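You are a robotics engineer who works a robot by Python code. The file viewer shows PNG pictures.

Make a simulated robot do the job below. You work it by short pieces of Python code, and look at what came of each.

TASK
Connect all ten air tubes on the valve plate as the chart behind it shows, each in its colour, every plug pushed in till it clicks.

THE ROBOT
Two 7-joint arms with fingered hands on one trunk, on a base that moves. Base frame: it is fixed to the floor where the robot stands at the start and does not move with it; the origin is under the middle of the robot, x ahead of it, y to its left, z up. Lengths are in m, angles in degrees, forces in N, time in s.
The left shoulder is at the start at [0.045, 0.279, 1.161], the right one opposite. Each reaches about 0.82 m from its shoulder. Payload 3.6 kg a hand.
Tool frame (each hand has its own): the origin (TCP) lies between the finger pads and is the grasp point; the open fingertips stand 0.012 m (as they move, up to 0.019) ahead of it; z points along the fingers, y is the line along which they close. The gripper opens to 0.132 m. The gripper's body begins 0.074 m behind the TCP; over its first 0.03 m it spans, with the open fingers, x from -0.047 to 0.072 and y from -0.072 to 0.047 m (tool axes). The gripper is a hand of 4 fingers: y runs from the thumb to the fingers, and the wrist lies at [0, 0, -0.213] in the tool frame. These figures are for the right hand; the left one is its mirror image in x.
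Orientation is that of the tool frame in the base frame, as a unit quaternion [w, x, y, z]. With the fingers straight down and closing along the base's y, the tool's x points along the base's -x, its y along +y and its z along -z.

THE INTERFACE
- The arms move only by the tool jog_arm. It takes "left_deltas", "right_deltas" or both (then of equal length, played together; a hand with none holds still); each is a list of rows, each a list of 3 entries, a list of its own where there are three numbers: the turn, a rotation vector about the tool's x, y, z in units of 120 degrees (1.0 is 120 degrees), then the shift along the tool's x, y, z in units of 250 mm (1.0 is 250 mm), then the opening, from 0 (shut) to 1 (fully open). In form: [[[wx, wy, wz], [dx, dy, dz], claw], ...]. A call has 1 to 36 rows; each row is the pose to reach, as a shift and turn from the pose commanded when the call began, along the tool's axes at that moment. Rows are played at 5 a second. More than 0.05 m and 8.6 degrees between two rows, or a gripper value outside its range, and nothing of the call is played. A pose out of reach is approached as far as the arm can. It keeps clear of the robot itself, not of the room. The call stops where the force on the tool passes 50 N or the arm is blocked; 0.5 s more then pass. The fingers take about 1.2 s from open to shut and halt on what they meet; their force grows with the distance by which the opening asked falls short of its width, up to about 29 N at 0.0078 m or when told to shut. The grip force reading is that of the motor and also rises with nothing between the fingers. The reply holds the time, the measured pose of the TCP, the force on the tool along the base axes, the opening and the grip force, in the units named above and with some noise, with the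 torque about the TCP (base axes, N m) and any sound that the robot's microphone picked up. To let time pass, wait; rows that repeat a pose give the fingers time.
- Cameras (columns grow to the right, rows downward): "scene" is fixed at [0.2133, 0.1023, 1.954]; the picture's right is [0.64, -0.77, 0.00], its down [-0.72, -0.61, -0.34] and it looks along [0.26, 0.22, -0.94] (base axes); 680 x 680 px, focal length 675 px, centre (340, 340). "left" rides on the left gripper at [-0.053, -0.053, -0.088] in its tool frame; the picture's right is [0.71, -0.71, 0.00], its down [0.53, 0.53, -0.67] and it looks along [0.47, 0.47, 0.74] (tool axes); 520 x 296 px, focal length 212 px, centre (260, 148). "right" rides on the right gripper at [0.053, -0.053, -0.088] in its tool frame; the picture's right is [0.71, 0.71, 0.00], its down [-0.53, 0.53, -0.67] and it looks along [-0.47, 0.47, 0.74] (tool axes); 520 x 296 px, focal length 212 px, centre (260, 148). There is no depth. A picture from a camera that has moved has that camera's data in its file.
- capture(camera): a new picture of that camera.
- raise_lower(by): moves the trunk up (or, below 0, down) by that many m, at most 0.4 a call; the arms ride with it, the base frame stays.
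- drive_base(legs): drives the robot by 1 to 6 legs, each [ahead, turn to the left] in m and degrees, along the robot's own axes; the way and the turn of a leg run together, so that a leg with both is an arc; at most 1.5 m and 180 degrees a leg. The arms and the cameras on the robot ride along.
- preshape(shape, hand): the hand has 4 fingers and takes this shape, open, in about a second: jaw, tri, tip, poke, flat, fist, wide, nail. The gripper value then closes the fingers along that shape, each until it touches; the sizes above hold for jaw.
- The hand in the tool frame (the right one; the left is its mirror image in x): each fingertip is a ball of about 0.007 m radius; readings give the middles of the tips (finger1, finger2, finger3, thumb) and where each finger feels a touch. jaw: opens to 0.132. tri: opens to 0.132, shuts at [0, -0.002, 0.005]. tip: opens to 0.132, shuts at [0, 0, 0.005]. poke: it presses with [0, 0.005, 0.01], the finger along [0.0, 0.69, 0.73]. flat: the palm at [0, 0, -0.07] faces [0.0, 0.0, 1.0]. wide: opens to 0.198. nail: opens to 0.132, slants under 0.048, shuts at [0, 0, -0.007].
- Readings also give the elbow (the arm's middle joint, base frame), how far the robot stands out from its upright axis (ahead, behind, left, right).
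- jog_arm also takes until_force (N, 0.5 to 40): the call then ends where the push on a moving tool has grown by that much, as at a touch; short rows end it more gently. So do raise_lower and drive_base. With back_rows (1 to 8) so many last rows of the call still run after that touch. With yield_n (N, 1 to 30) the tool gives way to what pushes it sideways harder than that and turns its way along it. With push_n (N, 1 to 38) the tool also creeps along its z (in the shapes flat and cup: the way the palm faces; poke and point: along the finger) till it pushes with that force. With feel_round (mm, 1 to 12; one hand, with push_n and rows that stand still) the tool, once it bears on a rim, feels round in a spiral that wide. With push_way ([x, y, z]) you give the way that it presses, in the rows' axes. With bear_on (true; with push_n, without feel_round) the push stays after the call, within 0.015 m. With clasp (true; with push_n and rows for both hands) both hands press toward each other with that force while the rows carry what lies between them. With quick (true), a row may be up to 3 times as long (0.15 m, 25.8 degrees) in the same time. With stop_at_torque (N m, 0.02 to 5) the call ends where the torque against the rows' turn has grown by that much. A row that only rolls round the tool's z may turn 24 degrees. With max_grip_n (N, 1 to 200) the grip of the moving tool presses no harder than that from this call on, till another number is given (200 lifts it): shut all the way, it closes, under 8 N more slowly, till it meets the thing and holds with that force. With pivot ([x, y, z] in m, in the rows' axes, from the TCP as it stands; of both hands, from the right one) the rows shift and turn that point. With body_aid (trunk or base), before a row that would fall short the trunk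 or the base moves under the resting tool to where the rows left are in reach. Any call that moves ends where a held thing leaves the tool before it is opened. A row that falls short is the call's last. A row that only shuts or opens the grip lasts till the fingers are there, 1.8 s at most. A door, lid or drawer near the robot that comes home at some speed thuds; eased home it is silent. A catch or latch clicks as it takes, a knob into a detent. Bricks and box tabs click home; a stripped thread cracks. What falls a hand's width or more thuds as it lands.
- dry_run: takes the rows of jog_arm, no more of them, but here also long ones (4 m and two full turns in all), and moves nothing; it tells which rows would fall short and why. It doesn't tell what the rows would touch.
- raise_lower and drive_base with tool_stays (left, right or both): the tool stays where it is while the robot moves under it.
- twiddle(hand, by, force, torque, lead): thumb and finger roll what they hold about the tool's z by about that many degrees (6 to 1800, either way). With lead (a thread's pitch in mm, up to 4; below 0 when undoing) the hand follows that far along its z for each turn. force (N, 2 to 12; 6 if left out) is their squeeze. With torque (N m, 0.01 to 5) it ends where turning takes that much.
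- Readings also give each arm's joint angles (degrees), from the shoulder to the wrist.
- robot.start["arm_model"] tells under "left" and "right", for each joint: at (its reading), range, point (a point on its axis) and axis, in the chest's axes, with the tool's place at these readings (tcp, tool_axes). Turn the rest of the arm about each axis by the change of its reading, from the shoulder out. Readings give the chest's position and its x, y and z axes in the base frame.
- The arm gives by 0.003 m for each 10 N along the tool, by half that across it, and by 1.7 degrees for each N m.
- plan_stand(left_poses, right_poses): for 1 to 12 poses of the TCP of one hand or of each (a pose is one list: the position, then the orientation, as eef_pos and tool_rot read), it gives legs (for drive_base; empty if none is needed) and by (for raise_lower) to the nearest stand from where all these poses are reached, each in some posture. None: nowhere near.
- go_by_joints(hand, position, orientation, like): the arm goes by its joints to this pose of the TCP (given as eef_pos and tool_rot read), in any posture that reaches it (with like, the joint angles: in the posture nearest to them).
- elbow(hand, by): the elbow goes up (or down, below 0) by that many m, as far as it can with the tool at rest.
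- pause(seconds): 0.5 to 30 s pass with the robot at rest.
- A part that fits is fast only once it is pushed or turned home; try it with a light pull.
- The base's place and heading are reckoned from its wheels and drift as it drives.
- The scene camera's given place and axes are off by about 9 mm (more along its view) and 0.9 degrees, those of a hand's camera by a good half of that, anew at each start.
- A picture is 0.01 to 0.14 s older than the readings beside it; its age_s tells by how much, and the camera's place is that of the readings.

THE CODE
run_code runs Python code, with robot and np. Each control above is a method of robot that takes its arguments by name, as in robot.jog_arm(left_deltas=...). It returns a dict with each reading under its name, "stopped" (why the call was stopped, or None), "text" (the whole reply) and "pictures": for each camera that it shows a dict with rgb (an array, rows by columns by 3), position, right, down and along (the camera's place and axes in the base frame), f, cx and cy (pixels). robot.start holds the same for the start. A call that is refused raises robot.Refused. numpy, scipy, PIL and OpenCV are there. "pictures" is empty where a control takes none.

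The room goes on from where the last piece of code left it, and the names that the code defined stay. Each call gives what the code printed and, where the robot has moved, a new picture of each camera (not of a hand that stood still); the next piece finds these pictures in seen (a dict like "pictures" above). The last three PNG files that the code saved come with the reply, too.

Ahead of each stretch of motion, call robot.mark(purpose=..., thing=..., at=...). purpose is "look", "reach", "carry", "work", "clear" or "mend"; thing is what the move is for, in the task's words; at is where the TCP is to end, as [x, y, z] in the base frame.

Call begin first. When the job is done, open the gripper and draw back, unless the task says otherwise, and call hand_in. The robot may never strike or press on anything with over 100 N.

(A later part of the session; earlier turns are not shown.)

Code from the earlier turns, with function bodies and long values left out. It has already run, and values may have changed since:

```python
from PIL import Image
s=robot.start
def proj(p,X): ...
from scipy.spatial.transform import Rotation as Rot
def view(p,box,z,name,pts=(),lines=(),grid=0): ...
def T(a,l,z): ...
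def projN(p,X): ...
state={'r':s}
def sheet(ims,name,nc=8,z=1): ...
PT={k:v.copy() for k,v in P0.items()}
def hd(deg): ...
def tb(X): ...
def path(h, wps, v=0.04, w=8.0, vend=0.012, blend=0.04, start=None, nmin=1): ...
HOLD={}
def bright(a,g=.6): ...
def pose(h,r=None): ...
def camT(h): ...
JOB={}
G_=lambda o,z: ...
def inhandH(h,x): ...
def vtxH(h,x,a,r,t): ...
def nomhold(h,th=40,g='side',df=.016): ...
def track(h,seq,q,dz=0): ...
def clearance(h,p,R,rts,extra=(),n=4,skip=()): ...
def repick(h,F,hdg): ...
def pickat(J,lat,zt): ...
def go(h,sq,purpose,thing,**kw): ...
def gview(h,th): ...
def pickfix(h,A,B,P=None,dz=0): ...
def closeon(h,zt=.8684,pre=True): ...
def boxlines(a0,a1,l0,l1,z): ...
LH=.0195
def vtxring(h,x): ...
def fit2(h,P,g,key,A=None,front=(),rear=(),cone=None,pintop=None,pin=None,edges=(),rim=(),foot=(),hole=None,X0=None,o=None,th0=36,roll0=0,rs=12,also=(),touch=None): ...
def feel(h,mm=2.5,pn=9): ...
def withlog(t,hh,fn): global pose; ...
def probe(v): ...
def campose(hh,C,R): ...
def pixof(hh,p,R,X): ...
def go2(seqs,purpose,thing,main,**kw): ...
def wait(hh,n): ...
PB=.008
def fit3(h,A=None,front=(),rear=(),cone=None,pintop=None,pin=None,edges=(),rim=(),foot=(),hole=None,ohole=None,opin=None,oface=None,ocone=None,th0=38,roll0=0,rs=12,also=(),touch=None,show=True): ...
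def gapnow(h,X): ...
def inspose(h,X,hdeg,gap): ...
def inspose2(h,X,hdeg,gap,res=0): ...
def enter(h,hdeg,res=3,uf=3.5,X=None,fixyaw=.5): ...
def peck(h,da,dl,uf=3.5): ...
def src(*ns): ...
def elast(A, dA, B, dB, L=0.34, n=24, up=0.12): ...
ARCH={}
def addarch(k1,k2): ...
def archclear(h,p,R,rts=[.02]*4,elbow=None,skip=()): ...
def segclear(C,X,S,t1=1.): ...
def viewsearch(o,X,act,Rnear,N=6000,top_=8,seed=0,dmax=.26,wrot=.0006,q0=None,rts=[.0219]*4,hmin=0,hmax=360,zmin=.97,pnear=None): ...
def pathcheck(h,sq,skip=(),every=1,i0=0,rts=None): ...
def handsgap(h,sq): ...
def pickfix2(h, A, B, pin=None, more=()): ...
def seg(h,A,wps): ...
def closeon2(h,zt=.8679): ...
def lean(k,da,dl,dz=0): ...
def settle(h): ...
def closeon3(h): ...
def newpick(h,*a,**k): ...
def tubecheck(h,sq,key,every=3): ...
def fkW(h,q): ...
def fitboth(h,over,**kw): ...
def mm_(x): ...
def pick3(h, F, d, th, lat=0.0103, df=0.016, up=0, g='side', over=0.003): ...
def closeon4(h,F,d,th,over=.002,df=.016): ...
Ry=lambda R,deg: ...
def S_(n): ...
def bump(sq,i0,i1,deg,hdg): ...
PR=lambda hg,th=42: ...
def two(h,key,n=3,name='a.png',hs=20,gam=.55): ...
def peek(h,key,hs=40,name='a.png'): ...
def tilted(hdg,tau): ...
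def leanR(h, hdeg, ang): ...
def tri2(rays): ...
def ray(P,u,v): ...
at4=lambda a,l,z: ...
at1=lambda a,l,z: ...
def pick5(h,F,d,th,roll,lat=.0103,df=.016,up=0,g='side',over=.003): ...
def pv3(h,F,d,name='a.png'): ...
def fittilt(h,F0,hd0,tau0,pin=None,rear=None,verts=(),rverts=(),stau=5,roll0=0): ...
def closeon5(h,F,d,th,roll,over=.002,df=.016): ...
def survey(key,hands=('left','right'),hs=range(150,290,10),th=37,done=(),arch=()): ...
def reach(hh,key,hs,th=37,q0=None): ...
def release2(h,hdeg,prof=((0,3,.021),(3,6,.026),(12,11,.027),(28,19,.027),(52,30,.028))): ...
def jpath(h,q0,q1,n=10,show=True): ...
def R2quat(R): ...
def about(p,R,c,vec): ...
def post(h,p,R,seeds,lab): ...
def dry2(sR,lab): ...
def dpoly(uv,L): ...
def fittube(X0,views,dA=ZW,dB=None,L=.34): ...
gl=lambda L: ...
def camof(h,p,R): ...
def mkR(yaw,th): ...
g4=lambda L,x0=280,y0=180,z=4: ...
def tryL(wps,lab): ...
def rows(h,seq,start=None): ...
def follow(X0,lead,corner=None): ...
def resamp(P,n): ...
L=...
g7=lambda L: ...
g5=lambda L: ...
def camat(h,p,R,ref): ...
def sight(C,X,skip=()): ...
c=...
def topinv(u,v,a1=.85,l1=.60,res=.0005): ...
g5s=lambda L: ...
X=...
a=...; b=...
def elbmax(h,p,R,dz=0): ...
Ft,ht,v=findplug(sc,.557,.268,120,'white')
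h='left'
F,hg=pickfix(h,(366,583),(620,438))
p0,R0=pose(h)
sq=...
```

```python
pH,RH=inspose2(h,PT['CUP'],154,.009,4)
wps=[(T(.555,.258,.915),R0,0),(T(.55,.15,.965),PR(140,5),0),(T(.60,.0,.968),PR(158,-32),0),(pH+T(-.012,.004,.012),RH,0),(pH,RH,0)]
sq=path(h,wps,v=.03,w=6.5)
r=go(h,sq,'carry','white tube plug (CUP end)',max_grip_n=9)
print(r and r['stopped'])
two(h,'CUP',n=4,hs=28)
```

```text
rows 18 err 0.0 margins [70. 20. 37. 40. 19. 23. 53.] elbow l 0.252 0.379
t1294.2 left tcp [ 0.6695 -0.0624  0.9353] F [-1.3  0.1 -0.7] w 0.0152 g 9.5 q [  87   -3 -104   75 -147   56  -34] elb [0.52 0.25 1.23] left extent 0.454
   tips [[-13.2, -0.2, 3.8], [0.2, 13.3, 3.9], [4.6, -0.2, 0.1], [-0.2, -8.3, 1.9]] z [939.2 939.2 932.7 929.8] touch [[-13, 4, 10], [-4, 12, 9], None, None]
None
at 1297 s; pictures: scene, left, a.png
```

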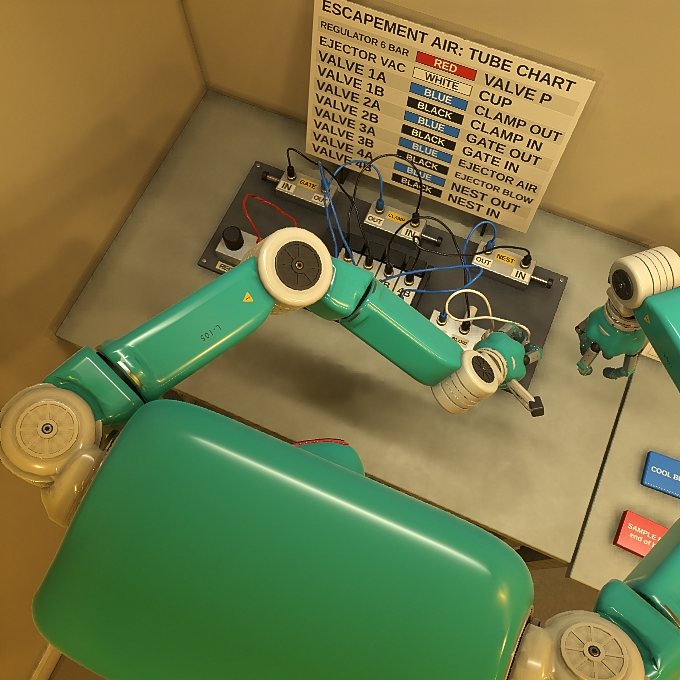

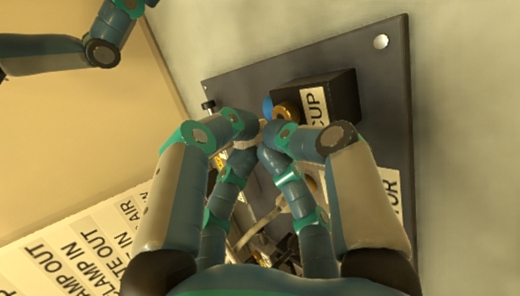

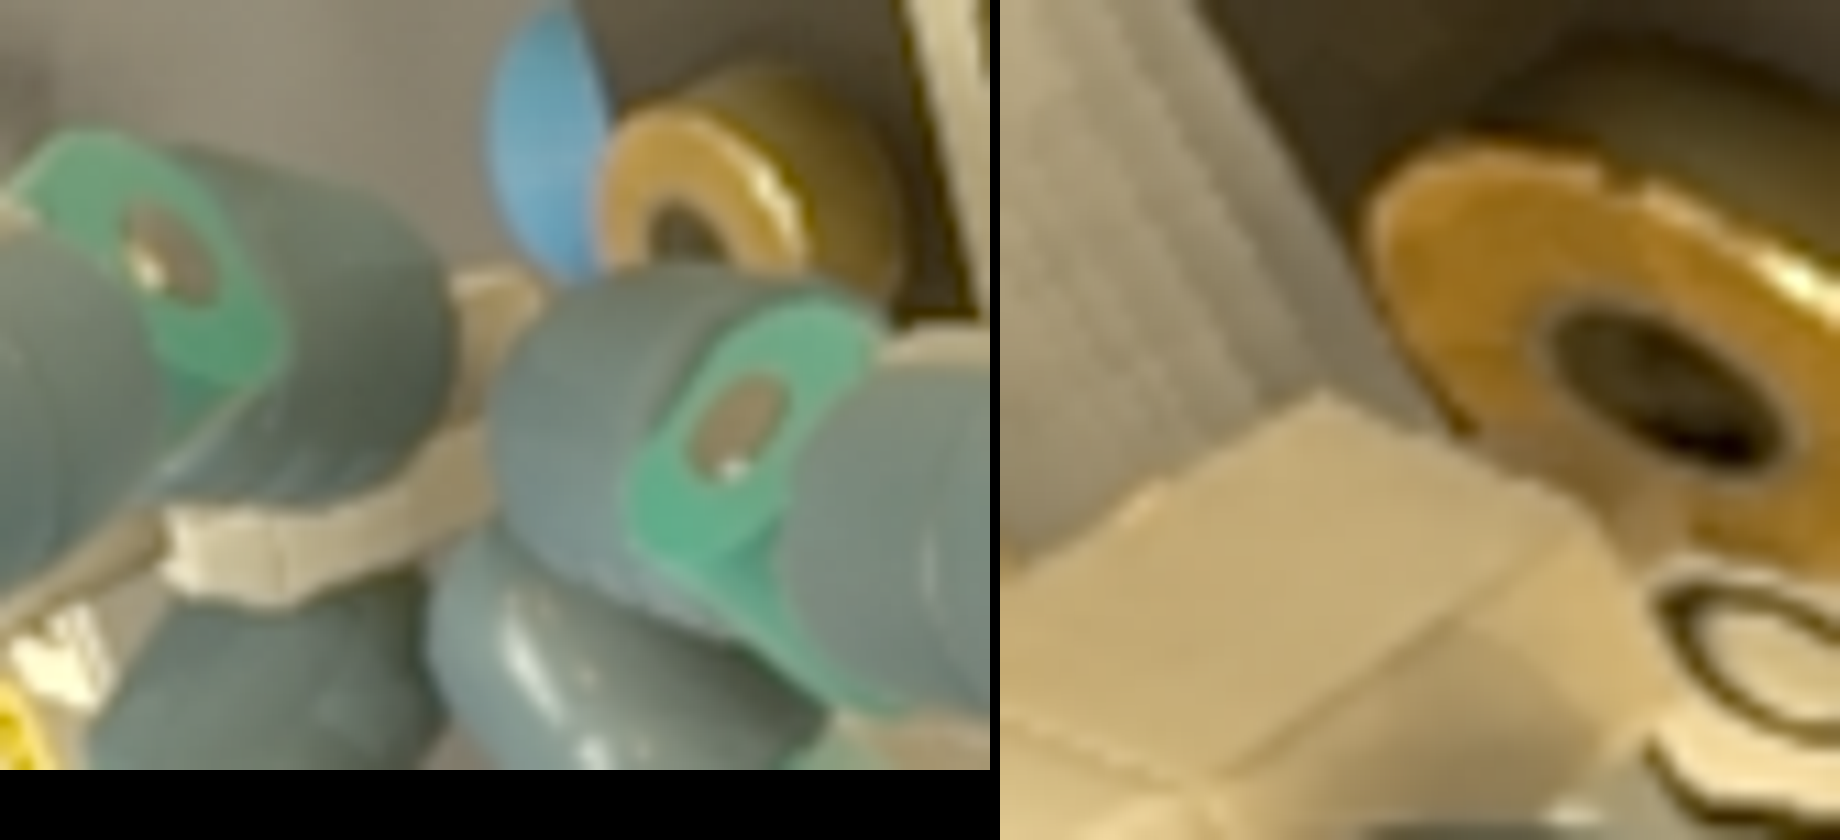

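```python
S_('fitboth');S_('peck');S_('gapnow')
two(h,'CUP',n=4,hs=48,gam=.75)
Image.fromarray(np.asarray(JOB[h]['Po']['rgb']).astype(np.uint8)).resize((1560,888),Image.LANCZOS).save('b.png')
```

```text
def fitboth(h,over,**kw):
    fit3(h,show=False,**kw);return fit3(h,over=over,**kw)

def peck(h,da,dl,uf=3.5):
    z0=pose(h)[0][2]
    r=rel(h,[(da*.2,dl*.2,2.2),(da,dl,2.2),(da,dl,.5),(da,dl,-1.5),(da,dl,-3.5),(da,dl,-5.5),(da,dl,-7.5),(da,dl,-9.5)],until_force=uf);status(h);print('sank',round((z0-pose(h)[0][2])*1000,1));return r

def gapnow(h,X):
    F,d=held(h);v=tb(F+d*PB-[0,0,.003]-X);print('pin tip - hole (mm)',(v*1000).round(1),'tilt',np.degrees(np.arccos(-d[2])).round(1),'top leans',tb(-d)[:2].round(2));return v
at 1300 s; pictures: a.png, b.png
```

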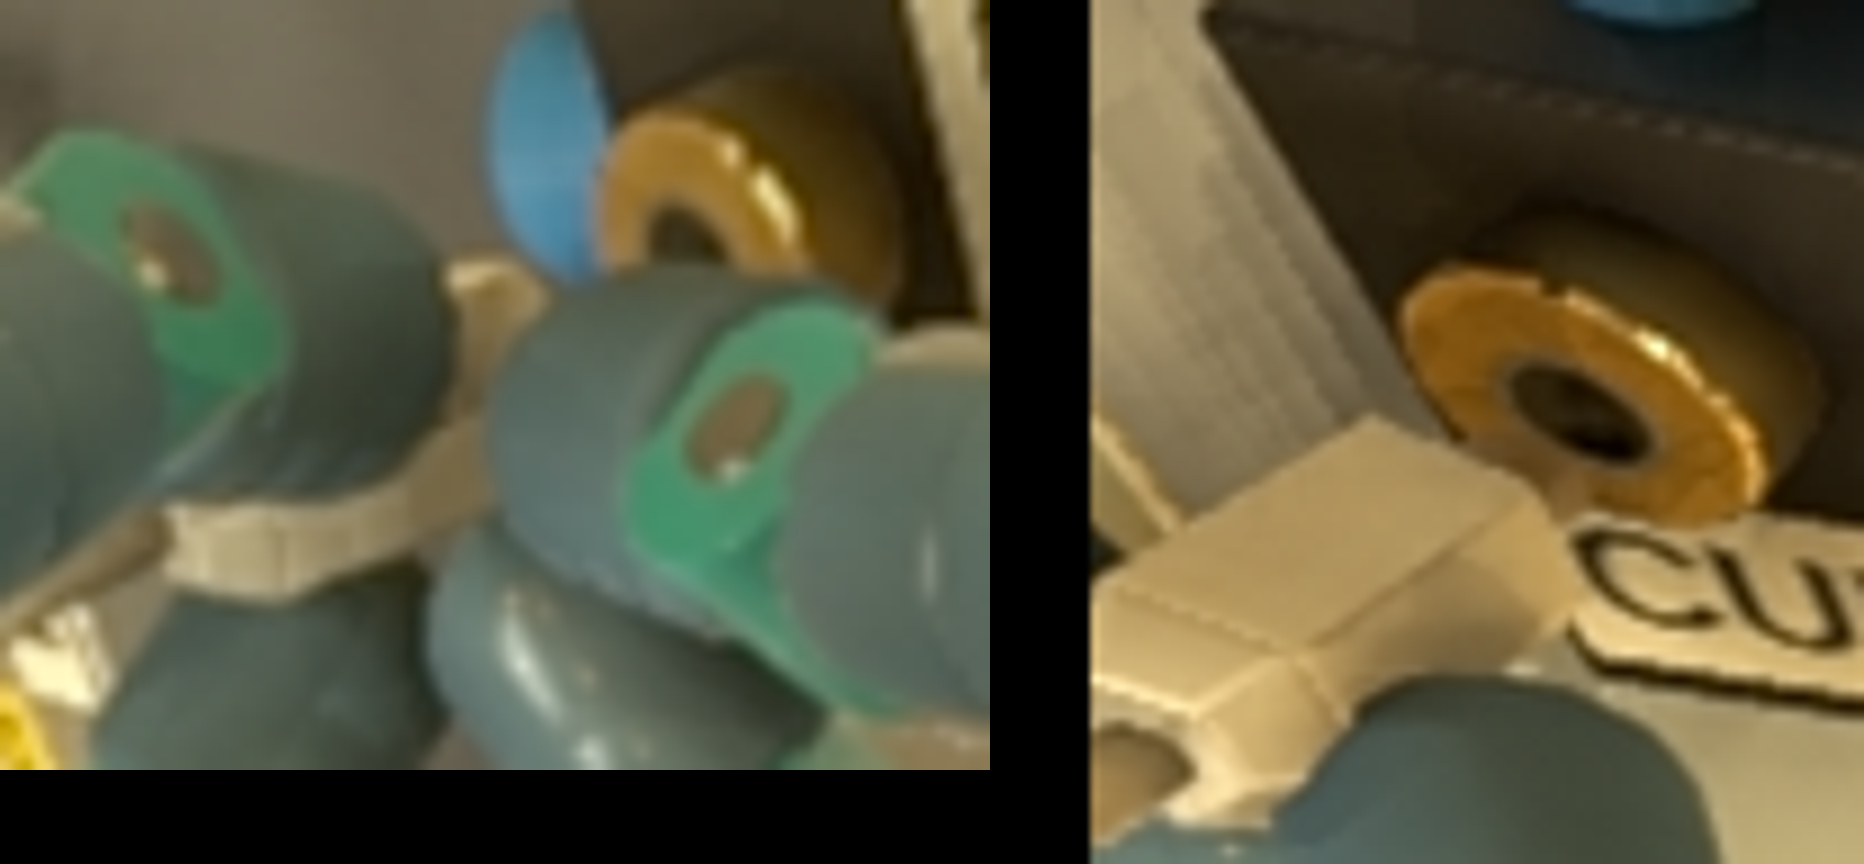

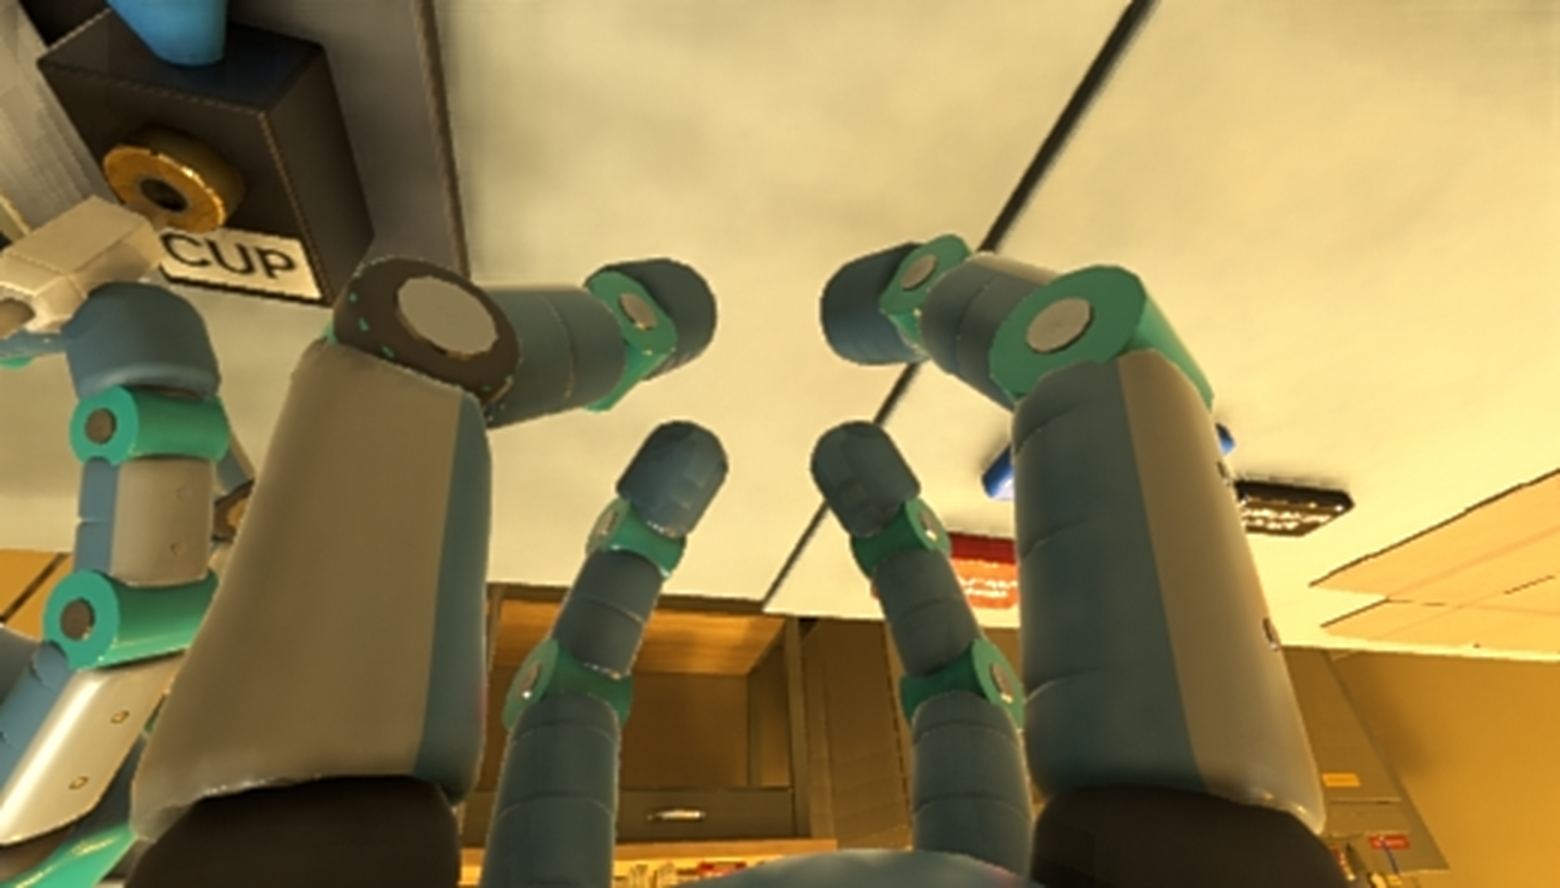

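```python
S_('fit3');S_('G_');print(JOB[h]['bo'],JOB[h]['zo'])
```

```text
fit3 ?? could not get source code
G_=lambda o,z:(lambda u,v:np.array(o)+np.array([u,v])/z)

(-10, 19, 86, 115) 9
at 1300 s; pictures: none, as the robot has not moved
```

```python
fitboth(h,[(372,415),(525,482),(590,603)],A=(288,597),edges=[(60,(400,556))],rim=[(600,215),(615,150),(670,110),(740,138),(795,212)],foot=[(830,95),(897,200)],hole=(686,242),ohole=(580,412),th0=39)
```

```text
theta 35.3 u 1.3 z 16.7 w -0.1 (tips 0.0) roll 1.2 yaw 2.5 | pinch 16.0 behind the face, 4.4 over the axis socket [ 0.5 -1.   0.5] rms 0.77 max 2.7
pin tip - hole (mm) [-2.   2.4  5. ] tilt 9.0 top leans [ 0.12 -0.1 ]
theta 33.2 u 1.8 z 18.1 w -1.1 (tips 0.0) roll 1.4 yaw -5.3 | pinch 17.0 behind the face, 5.9 over the axis socket [-0.9 -1.1  1.9] rms 1.11 max 2.7
pin tip - hole (mm) [-1.2  0.4  2.5] tilt 12.0 top leans [0.21 0.  ]
at 1300 s; pictures: a.png
```

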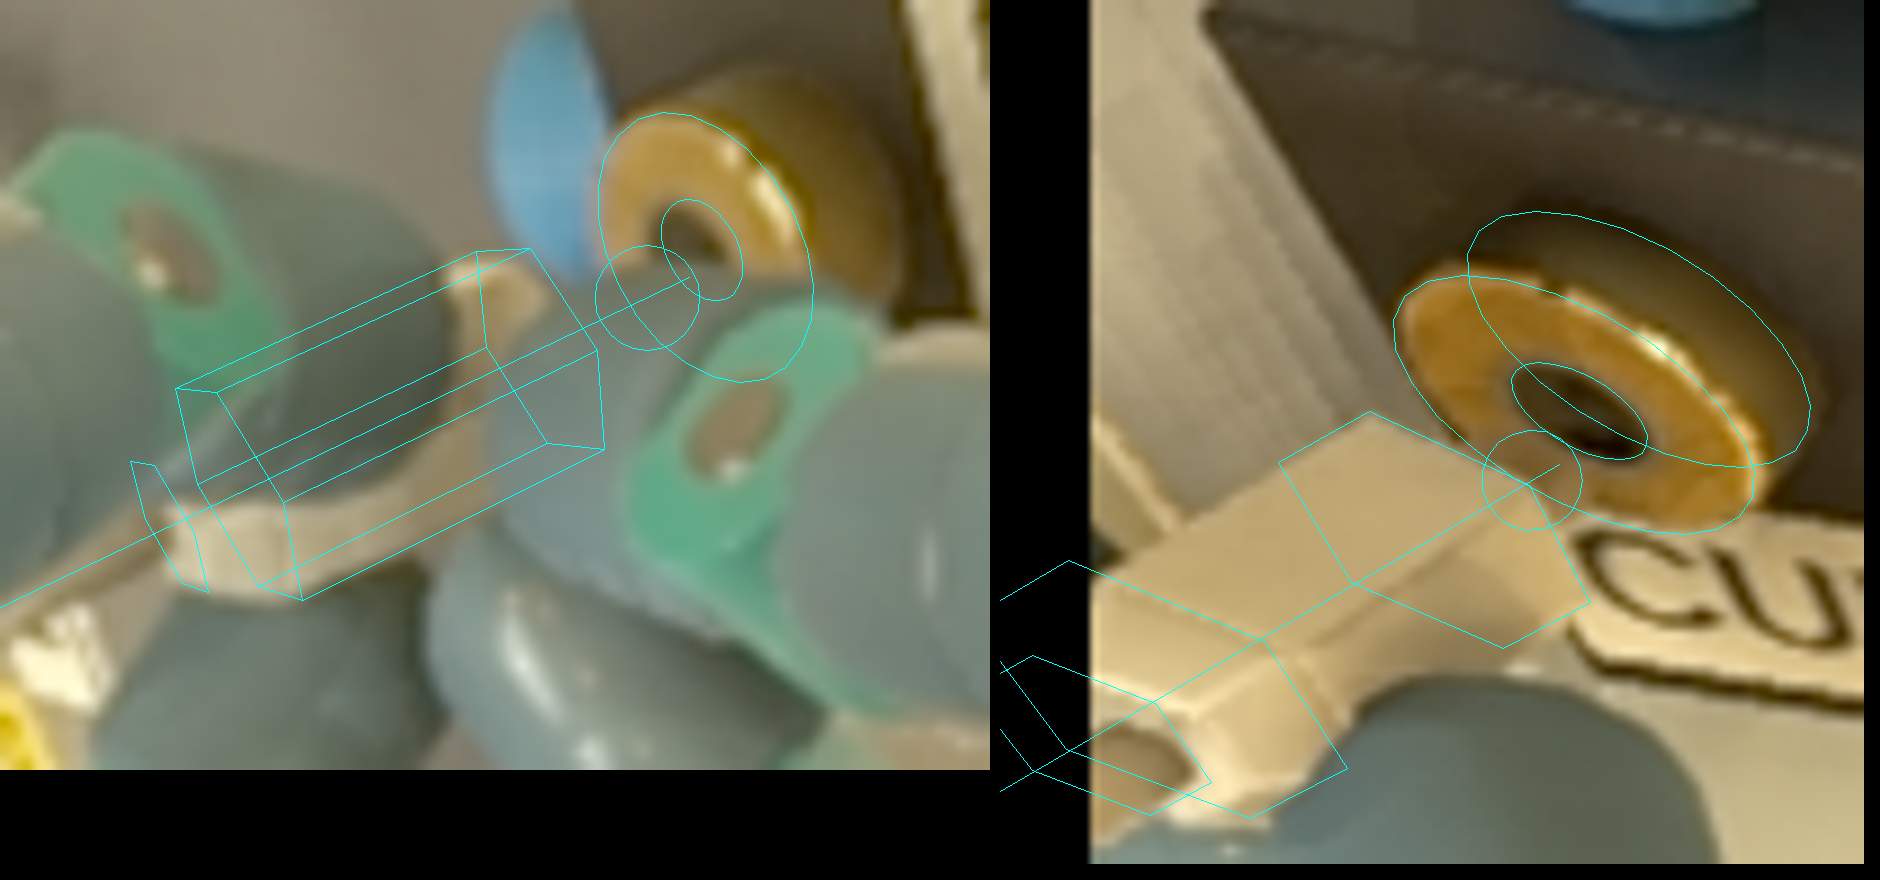

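```python
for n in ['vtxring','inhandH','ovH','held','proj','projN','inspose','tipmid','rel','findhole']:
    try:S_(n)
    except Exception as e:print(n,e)
print(PB, tb(JOB[h]['PP']['position']),tb(JOB[h]['Po']['position']),tb(PT['CUP']))
Po=JOB[h]['Po']
view(dict(rgb=bright(np.asarray(Po['rgb']),.8)),(0,35,90,115),16,'b.png');None
```

```text
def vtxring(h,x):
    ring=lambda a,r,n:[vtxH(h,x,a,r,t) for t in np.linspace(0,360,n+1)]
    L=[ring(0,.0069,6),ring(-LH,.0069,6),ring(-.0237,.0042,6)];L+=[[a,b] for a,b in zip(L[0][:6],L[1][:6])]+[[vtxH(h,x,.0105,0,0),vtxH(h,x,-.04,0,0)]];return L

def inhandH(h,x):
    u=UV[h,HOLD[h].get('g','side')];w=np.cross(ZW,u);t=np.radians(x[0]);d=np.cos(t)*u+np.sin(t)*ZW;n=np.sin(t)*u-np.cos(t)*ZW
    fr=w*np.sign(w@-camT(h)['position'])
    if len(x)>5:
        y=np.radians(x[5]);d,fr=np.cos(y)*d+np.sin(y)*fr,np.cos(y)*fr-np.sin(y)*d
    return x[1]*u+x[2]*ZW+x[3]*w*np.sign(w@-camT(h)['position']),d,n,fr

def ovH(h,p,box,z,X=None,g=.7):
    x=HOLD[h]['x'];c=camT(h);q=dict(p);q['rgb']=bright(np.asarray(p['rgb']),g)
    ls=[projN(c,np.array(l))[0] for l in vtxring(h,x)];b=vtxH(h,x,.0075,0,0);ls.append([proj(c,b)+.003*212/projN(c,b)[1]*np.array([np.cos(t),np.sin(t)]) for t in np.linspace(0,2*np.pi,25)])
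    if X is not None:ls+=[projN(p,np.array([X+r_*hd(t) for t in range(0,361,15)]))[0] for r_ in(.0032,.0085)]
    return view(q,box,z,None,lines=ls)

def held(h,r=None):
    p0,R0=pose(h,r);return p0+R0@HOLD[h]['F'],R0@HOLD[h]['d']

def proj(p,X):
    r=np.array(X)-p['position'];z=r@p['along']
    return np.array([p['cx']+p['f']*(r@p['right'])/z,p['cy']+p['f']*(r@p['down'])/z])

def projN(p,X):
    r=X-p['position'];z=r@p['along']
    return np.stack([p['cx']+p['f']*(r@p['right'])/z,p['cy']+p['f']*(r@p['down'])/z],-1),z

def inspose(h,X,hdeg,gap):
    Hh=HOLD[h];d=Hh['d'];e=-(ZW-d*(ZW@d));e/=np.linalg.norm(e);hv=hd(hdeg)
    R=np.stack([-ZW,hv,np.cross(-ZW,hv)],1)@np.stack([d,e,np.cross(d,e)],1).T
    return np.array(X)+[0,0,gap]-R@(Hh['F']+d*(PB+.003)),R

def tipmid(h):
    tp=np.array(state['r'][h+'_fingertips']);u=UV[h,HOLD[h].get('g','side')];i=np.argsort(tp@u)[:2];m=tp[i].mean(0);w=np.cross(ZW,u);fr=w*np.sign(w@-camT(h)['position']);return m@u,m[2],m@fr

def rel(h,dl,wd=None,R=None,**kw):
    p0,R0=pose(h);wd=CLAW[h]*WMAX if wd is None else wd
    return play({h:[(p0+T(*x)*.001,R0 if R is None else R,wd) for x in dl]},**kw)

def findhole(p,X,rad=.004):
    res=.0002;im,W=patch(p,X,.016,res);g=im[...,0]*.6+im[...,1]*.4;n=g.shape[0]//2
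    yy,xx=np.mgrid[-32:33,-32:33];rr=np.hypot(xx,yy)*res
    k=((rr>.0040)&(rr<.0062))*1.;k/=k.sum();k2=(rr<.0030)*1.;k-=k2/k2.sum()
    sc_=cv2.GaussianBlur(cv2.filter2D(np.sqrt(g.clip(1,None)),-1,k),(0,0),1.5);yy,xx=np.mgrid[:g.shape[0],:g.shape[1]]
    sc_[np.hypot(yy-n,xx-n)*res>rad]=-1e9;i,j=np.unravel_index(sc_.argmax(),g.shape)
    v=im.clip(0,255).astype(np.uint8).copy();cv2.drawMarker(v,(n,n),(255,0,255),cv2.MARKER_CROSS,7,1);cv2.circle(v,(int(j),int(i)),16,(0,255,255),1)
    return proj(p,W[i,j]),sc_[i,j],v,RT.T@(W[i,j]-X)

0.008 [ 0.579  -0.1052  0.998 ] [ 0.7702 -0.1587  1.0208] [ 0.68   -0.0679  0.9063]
at 1300 s; pictures: b.png
```

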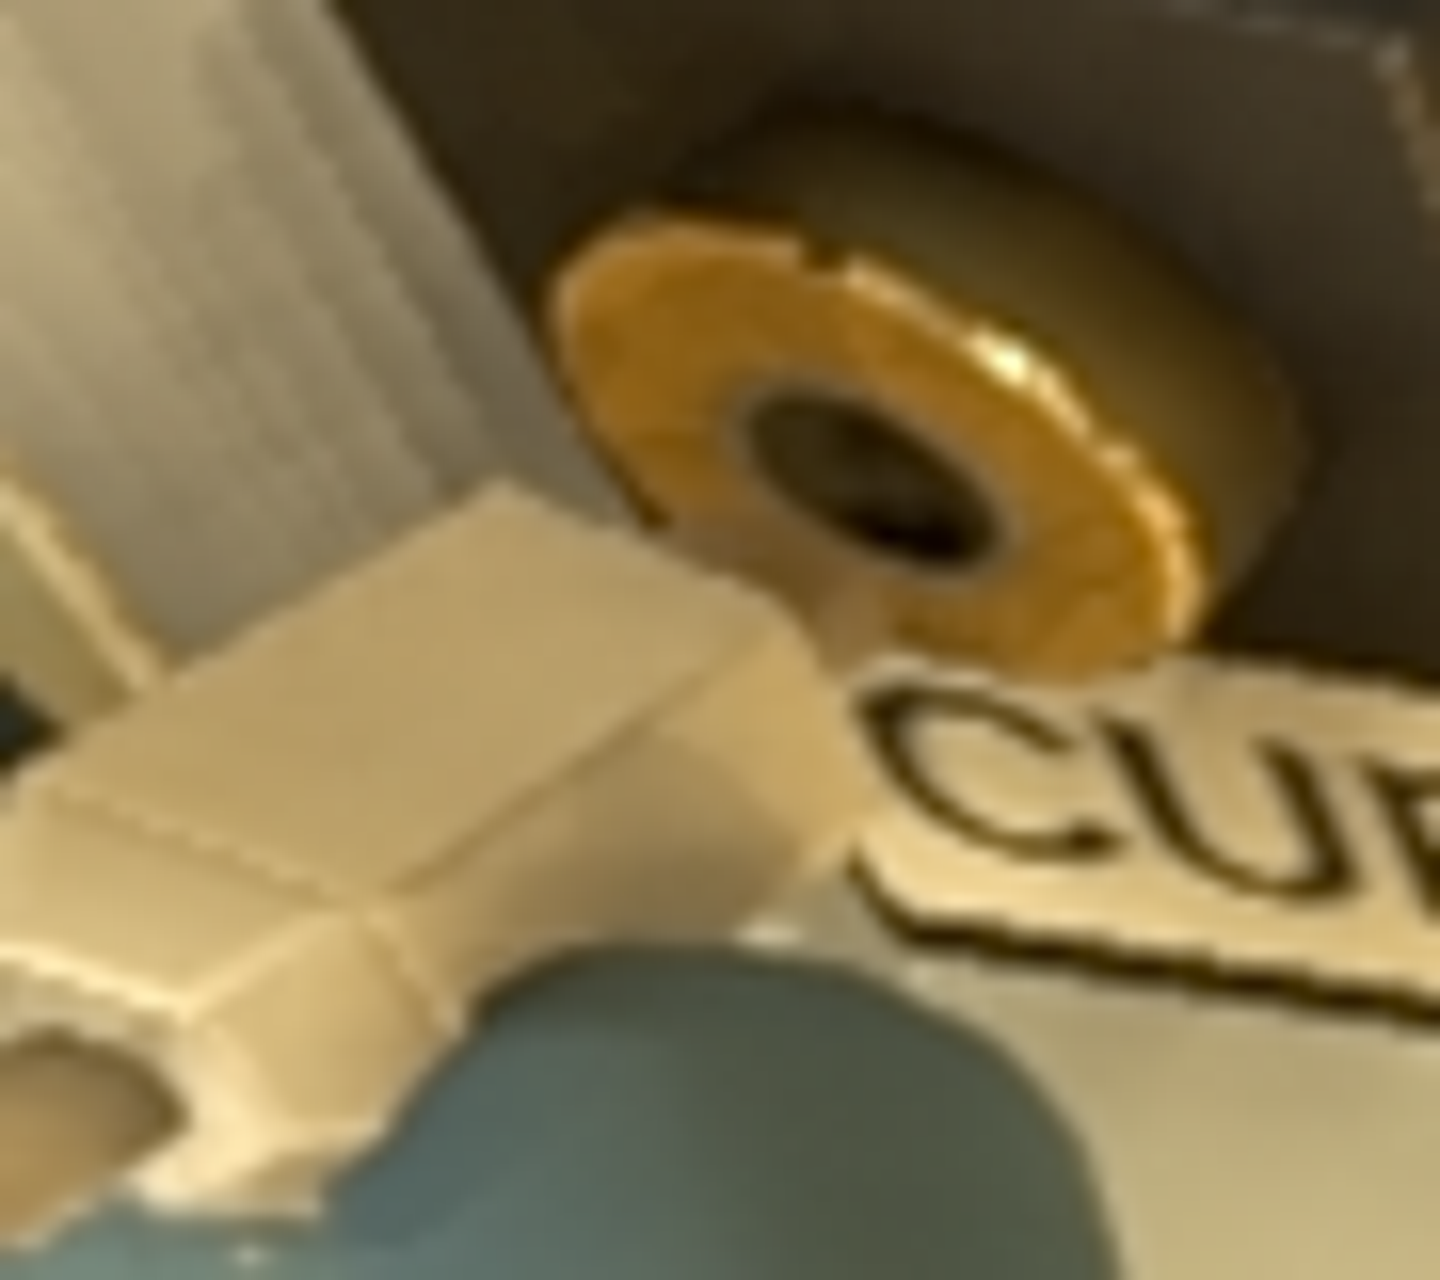

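```python
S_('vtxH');print(LH)
J=JOB[h];PP=J['PP'];Po=J['Po'];p0,R0=pose(h)
view(dict(rgb=bright(np.asarray(PP['rgb']),.8)),(225,98,305,156),20,'a.png')
go_=G_((0,35),16)
x=HOLD[h]['x']
for t in range(0,360,60):
    print(t,((proj(Po,p0+R0@vtxH(h,x,0,.0069,t))-[0,35])*16).round(),((proj(camT(h),vtxH(h,x,0,.0069,t))-[225,98])*20).round(),((proj(camT(h),vtxH(h,x,-LH,.0069,t))-[225,98])*20).round())
```

```text
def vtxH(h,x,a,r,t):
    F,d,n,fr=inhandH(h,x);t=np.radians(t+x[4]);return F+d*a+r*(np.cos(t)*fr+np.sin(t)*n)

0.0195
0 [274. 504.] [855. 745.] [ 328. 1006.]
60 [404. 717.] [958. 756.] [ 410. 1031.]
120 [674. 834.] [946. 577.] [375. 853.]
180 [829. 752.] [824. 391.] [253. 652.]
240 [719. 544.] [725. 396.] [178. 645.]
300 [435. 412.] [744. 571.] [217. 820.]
at 1300 s; pictures: a.png
```

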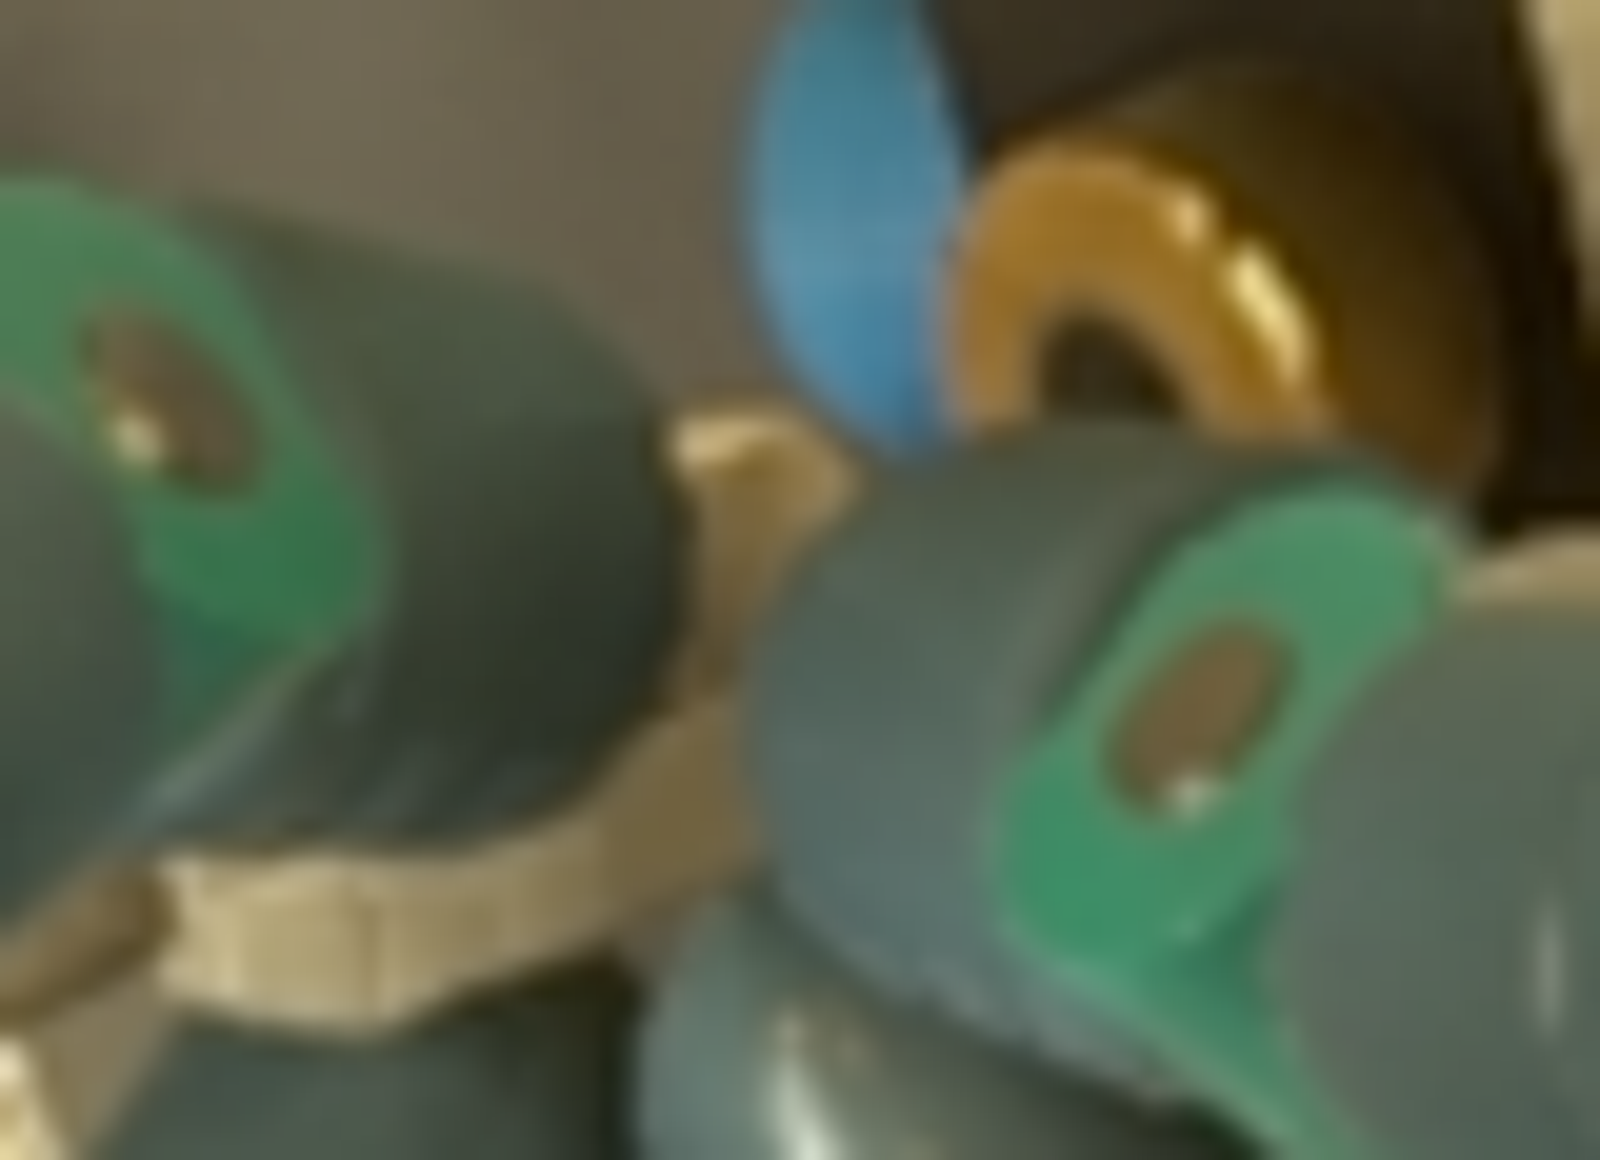

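```python
from scipy.optimize import least_squares
go_=G_((0,35),16);gp_=G_((225,98),20);cT=camT(h)
oV=[(0,300,(500,480)),(0,240,(775,605)),(0,180,(885,810)),(-LH,300,(40,785)),(-LH,240,(365,910))]
pV=[(-LH,60,(385,1030)),(-LH,120,(365,865)),(0,180,(800,410))]
pE=[(60,(600,935)),(60,(700,890))]
oRim=[(548,315),(600,240),(680,215),(850,258),(1010,340),(1130,450),(1205,590),(1170,660),(1060,685),(600,440),(660,515)]
pRim=[(940,340),(965,225),(1080,140),(1200,185),(1290,295),(1330,410)]
ring_=np.array([hd(t) for t in np.arange(0,360,1.)])
def dcurve(C,q):
    i=np.linalg.norm(C-q,axis=1).argmin();t=C[(i+1)%len(C)]-C[i-1];t/=np.linalg.norm(t);e=q-C[i];return t[0]*e[1]-t[1]*e[0]
def camo(v):
    q=dict(Po);Q=Rot.from_rotvec(v[3:6]).as_matrix();q['position']=Po['position']+v[:3]
    for k in('right','down','along'):q[k]=Q@Po[k]
    return q
def fj(v,sig=.002):
    x=v[:6];X=PT['CUP']+v[6:9];c=camo(v[9:15]);rr=v[15];o=[]
    for a,t,q in oV:o+=list((proj(c,p0+R0@vtxH(h,x,a,.0069,t))-go_(*q))/.7)
    for a,t,q in pV:o+=list((proj(cT,vtxH(h,x,a,.0069,t))-gp_(*q))/.6)
    for t,q in pE:
        A=proj(cT,vtxH(h,x,0,.0069,t));B=proj(cT,vtxH(h,x,-LH,.0069,t));u=(B-A)/np.linalg.norm(B-A);e=gp_(*q)-A;o.append((u[0]*e[1]-u[1]*e[0])/.6)
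    C=projN(c,X+rr*ring_)[0];o+=[dcurve(C,go_(*q))/.6 for q in oRim]
    o+=list((proj(c,X)-go_(872,480))/.5)
    C=projN(PP,X+rr*ring_)[0];o+=[dcurve(C,gp_(*q))/.6 for q in pRim]
    o+=list(v[6:9]/.003)+list(v[9:12]/sig)+list(v[12:15]/.007)+[(rr-.0085)/.0003,x[3]/.0007,x[4]/10,x[5]/6]
    return np.array(o)
v0=np.r_[HOLD[h]['x'],0,0,0,np.zeros(6),.0085]
for sig in(.001,.003,.002):
    s=least_squares(fj,v0,x_scale=np.r_[1,.001,.001,.001,1,1,[.001]*6,[.003]*3,.0003],args=(sig,));v=s.x
    F,d,n_,fr=inhandH(h,v[:6]);X=PT['CUP']+v[6:9]
    print(sig,'x',(v[:6]*[1,1000,1000,1000,1,1]).round(1),'sock',(tb(v[6:9])*1000).round(1),'cam',(tb(v[9:12])*1000).round(1),np.degrees(v[12:15]).round(2),'r',v[15].round(5),'rms',np.sqrt((s.fun**2).mean()).round(2),np.abs(s.fun).max().round(1))
    print('  pin-hole',(tb(p0+R0@(F+d*PB)-[0,0,.003]-X)*1000).round(1),'leans',tb(-R0@d).round(2))
print(s.fun.round(1))
c=camo(v[9:15]);L=[projN(c,p0+np.array(l)@R0.T)[0] for l in vtxring(h,v[:6])]+[projN(c,X+r_*ring_)[0] for r_ in(.0032,v[15])]
a=view(dict(rgb=bright(np.asarray(Po['rgb']),.8)),(0,35,90,115),10,None,lines=L)
L=[projN(cT,np.array(l))[0] for l in vtxring(h,v[:6])]+[projN(PP,X+r_*ring_)[0] for r_ in(.0032,v[15])]
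b=view(dict(rgb=bright(np.asarray(PP['rgb']),.8)),(220,90,310,170),10,None,lines=L)
sheet([b,a],'a.png',2)
```

```text
Traceback (most recent call last):
  File "code450", line 29, in <module>
    F,d,n_,fr=inhandH(h,v[:6]);X=PT['CUP']+v[6:9]
              ~~~~~~~^^^^^^^^^
  File "code70", line 4, in inhandH
    fr=w*np.sign(w@-camT(h)['position'])
                    ~~~~^^^
  File "code56", line 15, in camT
    R=MR[h]@Rot.from_rotvec(CAL[h][3:]).as_matrix();p=s['pictures'][h]
                                                      ~^^^^^^^^^^^^
KeyError: 'pictures'
at 1300 s; pictures: none, as the robot has not moved
```

```python
s=robot.start
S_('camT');print(np.allclose(camT(h)['position'],cT['position']))
for sig in(.001,.003,.002):
    sol=least_squares(fj,v0,x_scale=np.r_[1,.001,.001,.001,1,1,[.001]*6,[.003]*3,.0003],args=(sig,));v=sol.x
    F,d,n_,fr=inhandH(h,v[:6]);X=PT['CUP']+v[6:9]
    print(sig,'x',(v[:6]*[1,1000,1000,1000,1,1]).round(1),'sock',(tb(v[6:9])*1000).round(1),'cam',(tb(v[9:12])*1000).round(1),np.degrees(v[12:15]).round(2),'r',v[15].round(5),'rms',np.sqrt((sol.fun**2).mean()).round(2),np.abs(sol.fun).max().round(1))
    print('  pin-hole',(tb(p0+R0@(F+d*PB)-[0,0,.003]-X)*1000).round(1),'leans',tb(-R0@d).round(2))
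print(sol.fun.round(1))
c=camo(v[9:15]);L=[projN(c,p0+np.array(l)@R0.T)[0] for l in vtxring(h,v[:6])]+[projN(c,X+r_*ring_)[0] for r_ in(.0032,v[15])]
a=view(dict(rgb=bright(np.asarray(Po['rgb']),.8)),(0,35,90,115),10,None,lines=L)
L=[projN(cT,np.array(l))[0] for l in vtxring(h,v[:6])]+[projN(PP,X+r_*ring_)[0] for r_ in(.0032,v[15])]
b=view(dict(rgb=bright(np.asarray(PP['rgb']),.8)),(220,90,310,170),10,None,lines=L)
sheet([b,a],'a.png',2)
```

```text
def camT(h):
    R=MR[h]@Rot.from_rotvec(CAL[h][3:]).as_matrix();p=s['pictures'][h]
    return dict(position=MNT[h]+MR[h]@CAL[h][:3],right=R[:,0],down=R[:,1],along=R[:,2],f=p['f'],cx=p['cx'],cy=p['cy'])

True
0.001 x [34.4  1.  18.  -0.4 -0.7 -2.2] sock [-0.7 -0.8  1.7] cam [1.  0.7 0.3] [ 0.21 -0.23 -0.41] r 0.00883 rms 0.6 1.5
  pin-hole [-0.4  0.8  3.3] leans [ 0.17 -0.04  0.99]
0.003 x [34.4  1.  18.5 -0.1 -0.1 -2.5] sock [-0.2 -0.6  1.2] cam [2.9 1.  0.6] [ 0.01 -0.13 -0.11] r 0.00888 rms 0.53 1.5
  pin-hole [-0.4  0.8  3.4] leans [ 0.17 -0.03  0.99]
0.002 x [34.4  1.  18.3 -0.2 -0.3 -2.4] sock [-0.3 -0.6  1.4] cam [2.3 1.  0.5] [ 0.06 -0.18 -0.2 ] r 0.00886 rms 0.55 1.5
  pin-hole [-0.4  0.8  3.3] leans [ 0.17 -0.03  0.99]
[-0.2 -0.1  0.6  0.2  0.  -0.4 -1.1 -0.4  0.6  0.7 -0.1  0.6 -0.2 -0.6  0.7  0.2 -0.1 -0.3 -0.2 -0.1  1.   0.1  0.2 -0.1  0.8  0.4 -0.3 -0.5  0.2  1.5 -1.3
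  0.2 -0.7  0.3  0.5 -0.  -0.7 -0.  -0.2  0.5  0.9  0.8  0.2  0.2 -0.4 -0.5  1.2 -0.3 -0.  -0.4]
at 1300 s; pictures: a.png
```

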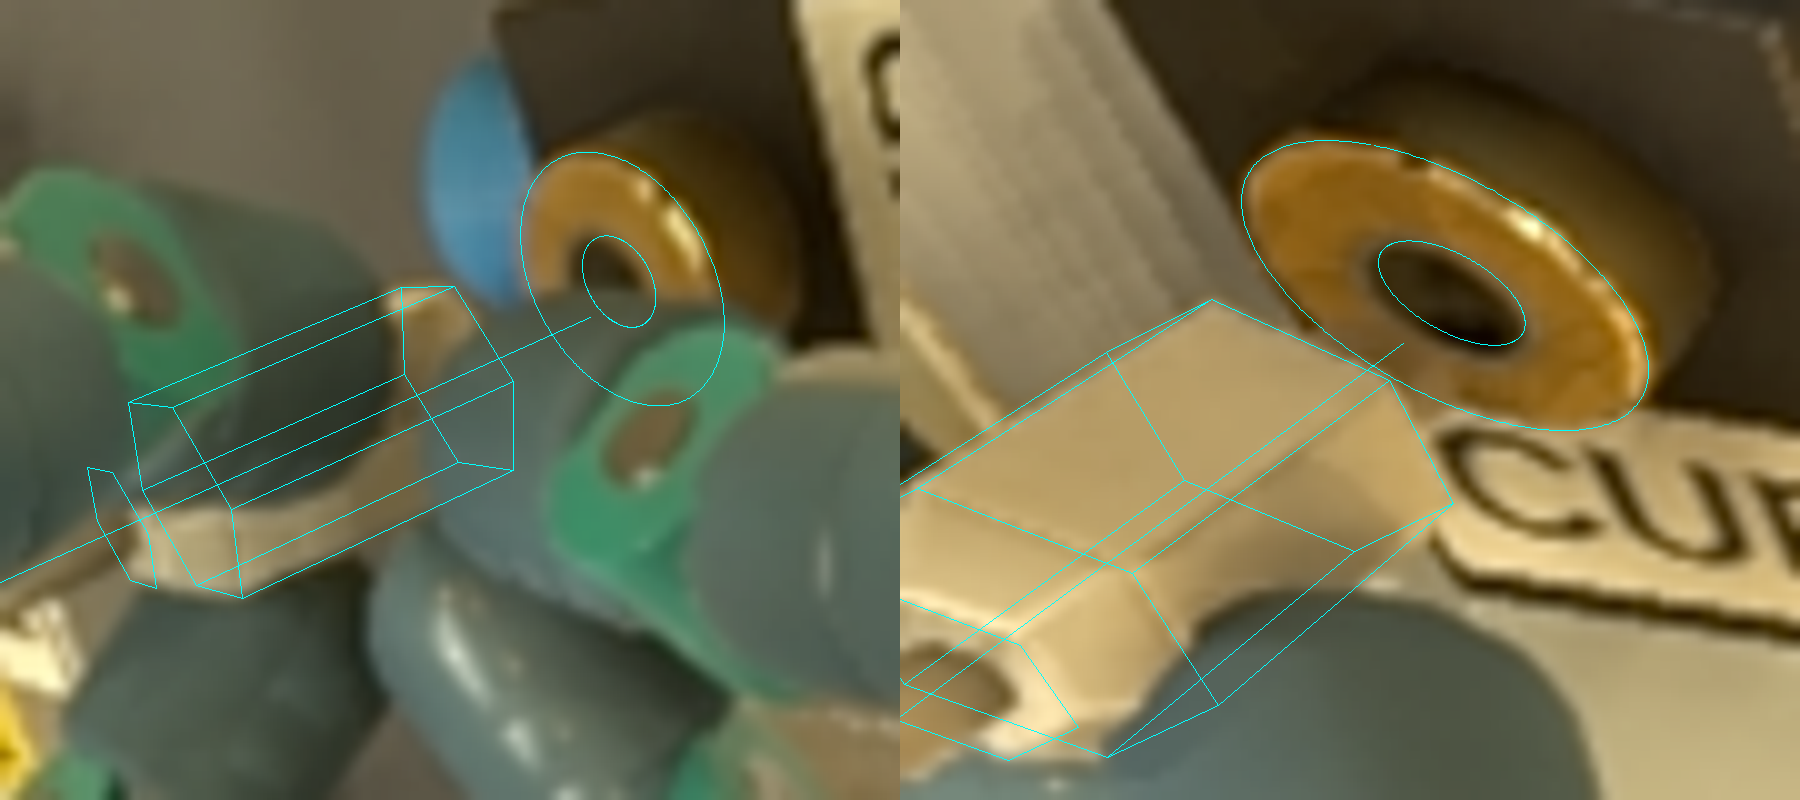

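```python
HOLD[h].update(F=F,d=d,x=v[:6].copy());JOB[h]['X']=X.copy();JOB[h]['thing']='white tube plug (CUP end)'
gapnow(h,X)
for res in(2,4):
    p1,R1=inspose2(h,X,154,0,res);pathcheck(h,[(p1+[0,0,z/1000],R1,0) for z in(2,-4,-11,-13)],skip=('CUP',))
```

```text
pin tip - hole (mm) [-0.4  0.8  3.3] tilt 9.9 top leans [ 0.17 -0.03]
left 4 rows; err 0.0000 margin 3 elbow l 0.25..0.26 [(2.8, 'cup', 'f4.1.0', 3), (6.0, 'ejector', 'f3.1.2', 3), (17.9, 'VAC', 'f3.1.5', 0), (50, 'B3-BLOW', 'f3.2.0', 0), (84, 'A3-AIR', 'f2.2.0', 0), (93, 'A4-NO', 'f2.2.0', 3)]
left 4 rows; err 0.0000 margin 6 elbow l 0.25..0.26 [(3.9, 'cup', 'f4.1.0', 3), (7.3, 'ejector', 'f3.1.2', 3), (17.7, 'VAC', 'f3.1.5', 0), (50, 'B3-BLOW', 'f3.2.0', 0), (84, 'A3-AIR', 'f2.2.0', 0), (93, 'A4-NO', 'f2.2.0', 3)]
at 1300 s; pictures: none, as the robot has not moved
```

```python
for hdeg in(146,150,154,158,162):
  for res in (1,4):
    p1,R1=inspose2(h,X,hdeg,0,res);sq=[(p1+[0,0,z/1000],R1,0) for z in(2,-4,-11,-13)]
    Q,E,EL,M=track(h,sq,np.array(state['r'][h+'_joint angles']))
    print(hdeg,res,Q[-1].round(),M[-1].round(),clearance(h,sq[-1][0],R1,[.013,.013,.004,.008],n=3,skip=('CUP',)),robot.dry_run(left_deltas=rows(h,sq))['text'][:60])
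```

```text
146 1 [  86.   -2. -114.   76. -164.   50.  -23.] [ 84.  21.  33.  68.   0.  65. 149.] [('cup', 1.3, 'f4.1.0'), ('ejector', 4.9, 'f3.1.2'), ('VAC', 11.3, 'f3.1.8')] every row is in reach
left fingertips at the last pose, as n
146 4 [  83.   -0. -108.   76. -161.   49.  -33.] [ 87.  23.  39.  68.   3.  66. 139.] [('cup', 2.9, 'f4.1.0'), ('ejector', 6.9, 'f3.1.2'), ('VAC', 10.8, 'f3.1.8')] every row is in reach
left fingertips at the last pose, as n
150 1 [  82.   -3. -109.   75. -164.   55.  -27.] [ 88.  20.  38.  69.   0.  60. 145.] [('cup', 1.4, 'f4.1.0'), ('ejector', 5.0, 'f3.1.2'), ('VAC', 14.8, 'f3.1.5')] every row is in reach
left fingertips at the last pose, as n
150 4 [  83.   -2. -107.   75. -159.   53.  -32.] [ 87.  21.  40.  69.   5.  62. 140.] [('cup', 2.9, 'f4.1.0'), ('ejector', 7.0, 'f3.1.2'), ('VAC', 14.4, 'f3.1.5')] every row is in reach
left fingertips at the last pose, as n
154 1 [  82.   -5. -108.   74. -162.   58.  -27.] [ 88.  18.  39.  70.   2.  57. 145.] [('cup', 1.4, 'f4.1.0'), ('ejector', 5.4, 'f3.1.2'), ('VAC', 18.1, 'f3.1.5')] every row is in reach
left fingertips at the last pose, as n
154 4 [  82.   -4. -107.   73. -158.   57.  -31.] [ 88.  19.  40.  71.   6.  58. 141.] [('cup', 2.9, 'f4.1.0'), ('ejector', 7.3, 'f3.1.2'), ('VAC', 17.7, 'f3.1.5')] every row is in reach
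left fingertips at the last pose, as n
158 1 [  81.   -7. -107.   71. -160.   61.  -27.] [ 89.  16.  40.  69.   4.  54. 145.] [('cup', 1.4, 'f4.1.0'), ('ejector', 5.4, 'f3.1.5'), ('VAC', 20.5, 'f2.1.2')] every row is in reach
left fingertips at the last pose, as n
158 4 [  82.   -6. -106.   71. -156.   60.  -30.] [ 88.  17.  41.  69.   8.  55. 142.] [('cup', 2.9, 'f4.1.0'), ('ejector', 7.6, 'f3.1.5'), ('VAC', 20.9, 'f3.1.5')] every row is in reach
left fingertips at the last pose, as n
162 1 [  81.   -9. -106.   69. -159.   65.  -26.] [ 89.  14.  41.  67.   5.  50. 146.] [('cup', 1.3, 'f4.1.0'), ('ejector', 5.7, 'f3.1.5'), ('VAC', 21.0, 'f2.1.2')] every row is in reach
left fingertips at the last pose, as n
162 4 [  81.   -8. -105.   69. -155.   63.  -29.] [ 89.  15.  42.  67.   9.  52. 143.] [('cup', 2.8, 'f4.1.0'), ('ejector', 7.9, 'f3.1.5'), ('VAC', 21.7, 'f2.1.2')] every row is in reach
left fingertips at the last pose, as n
at 1304 s; pictures: scene
```

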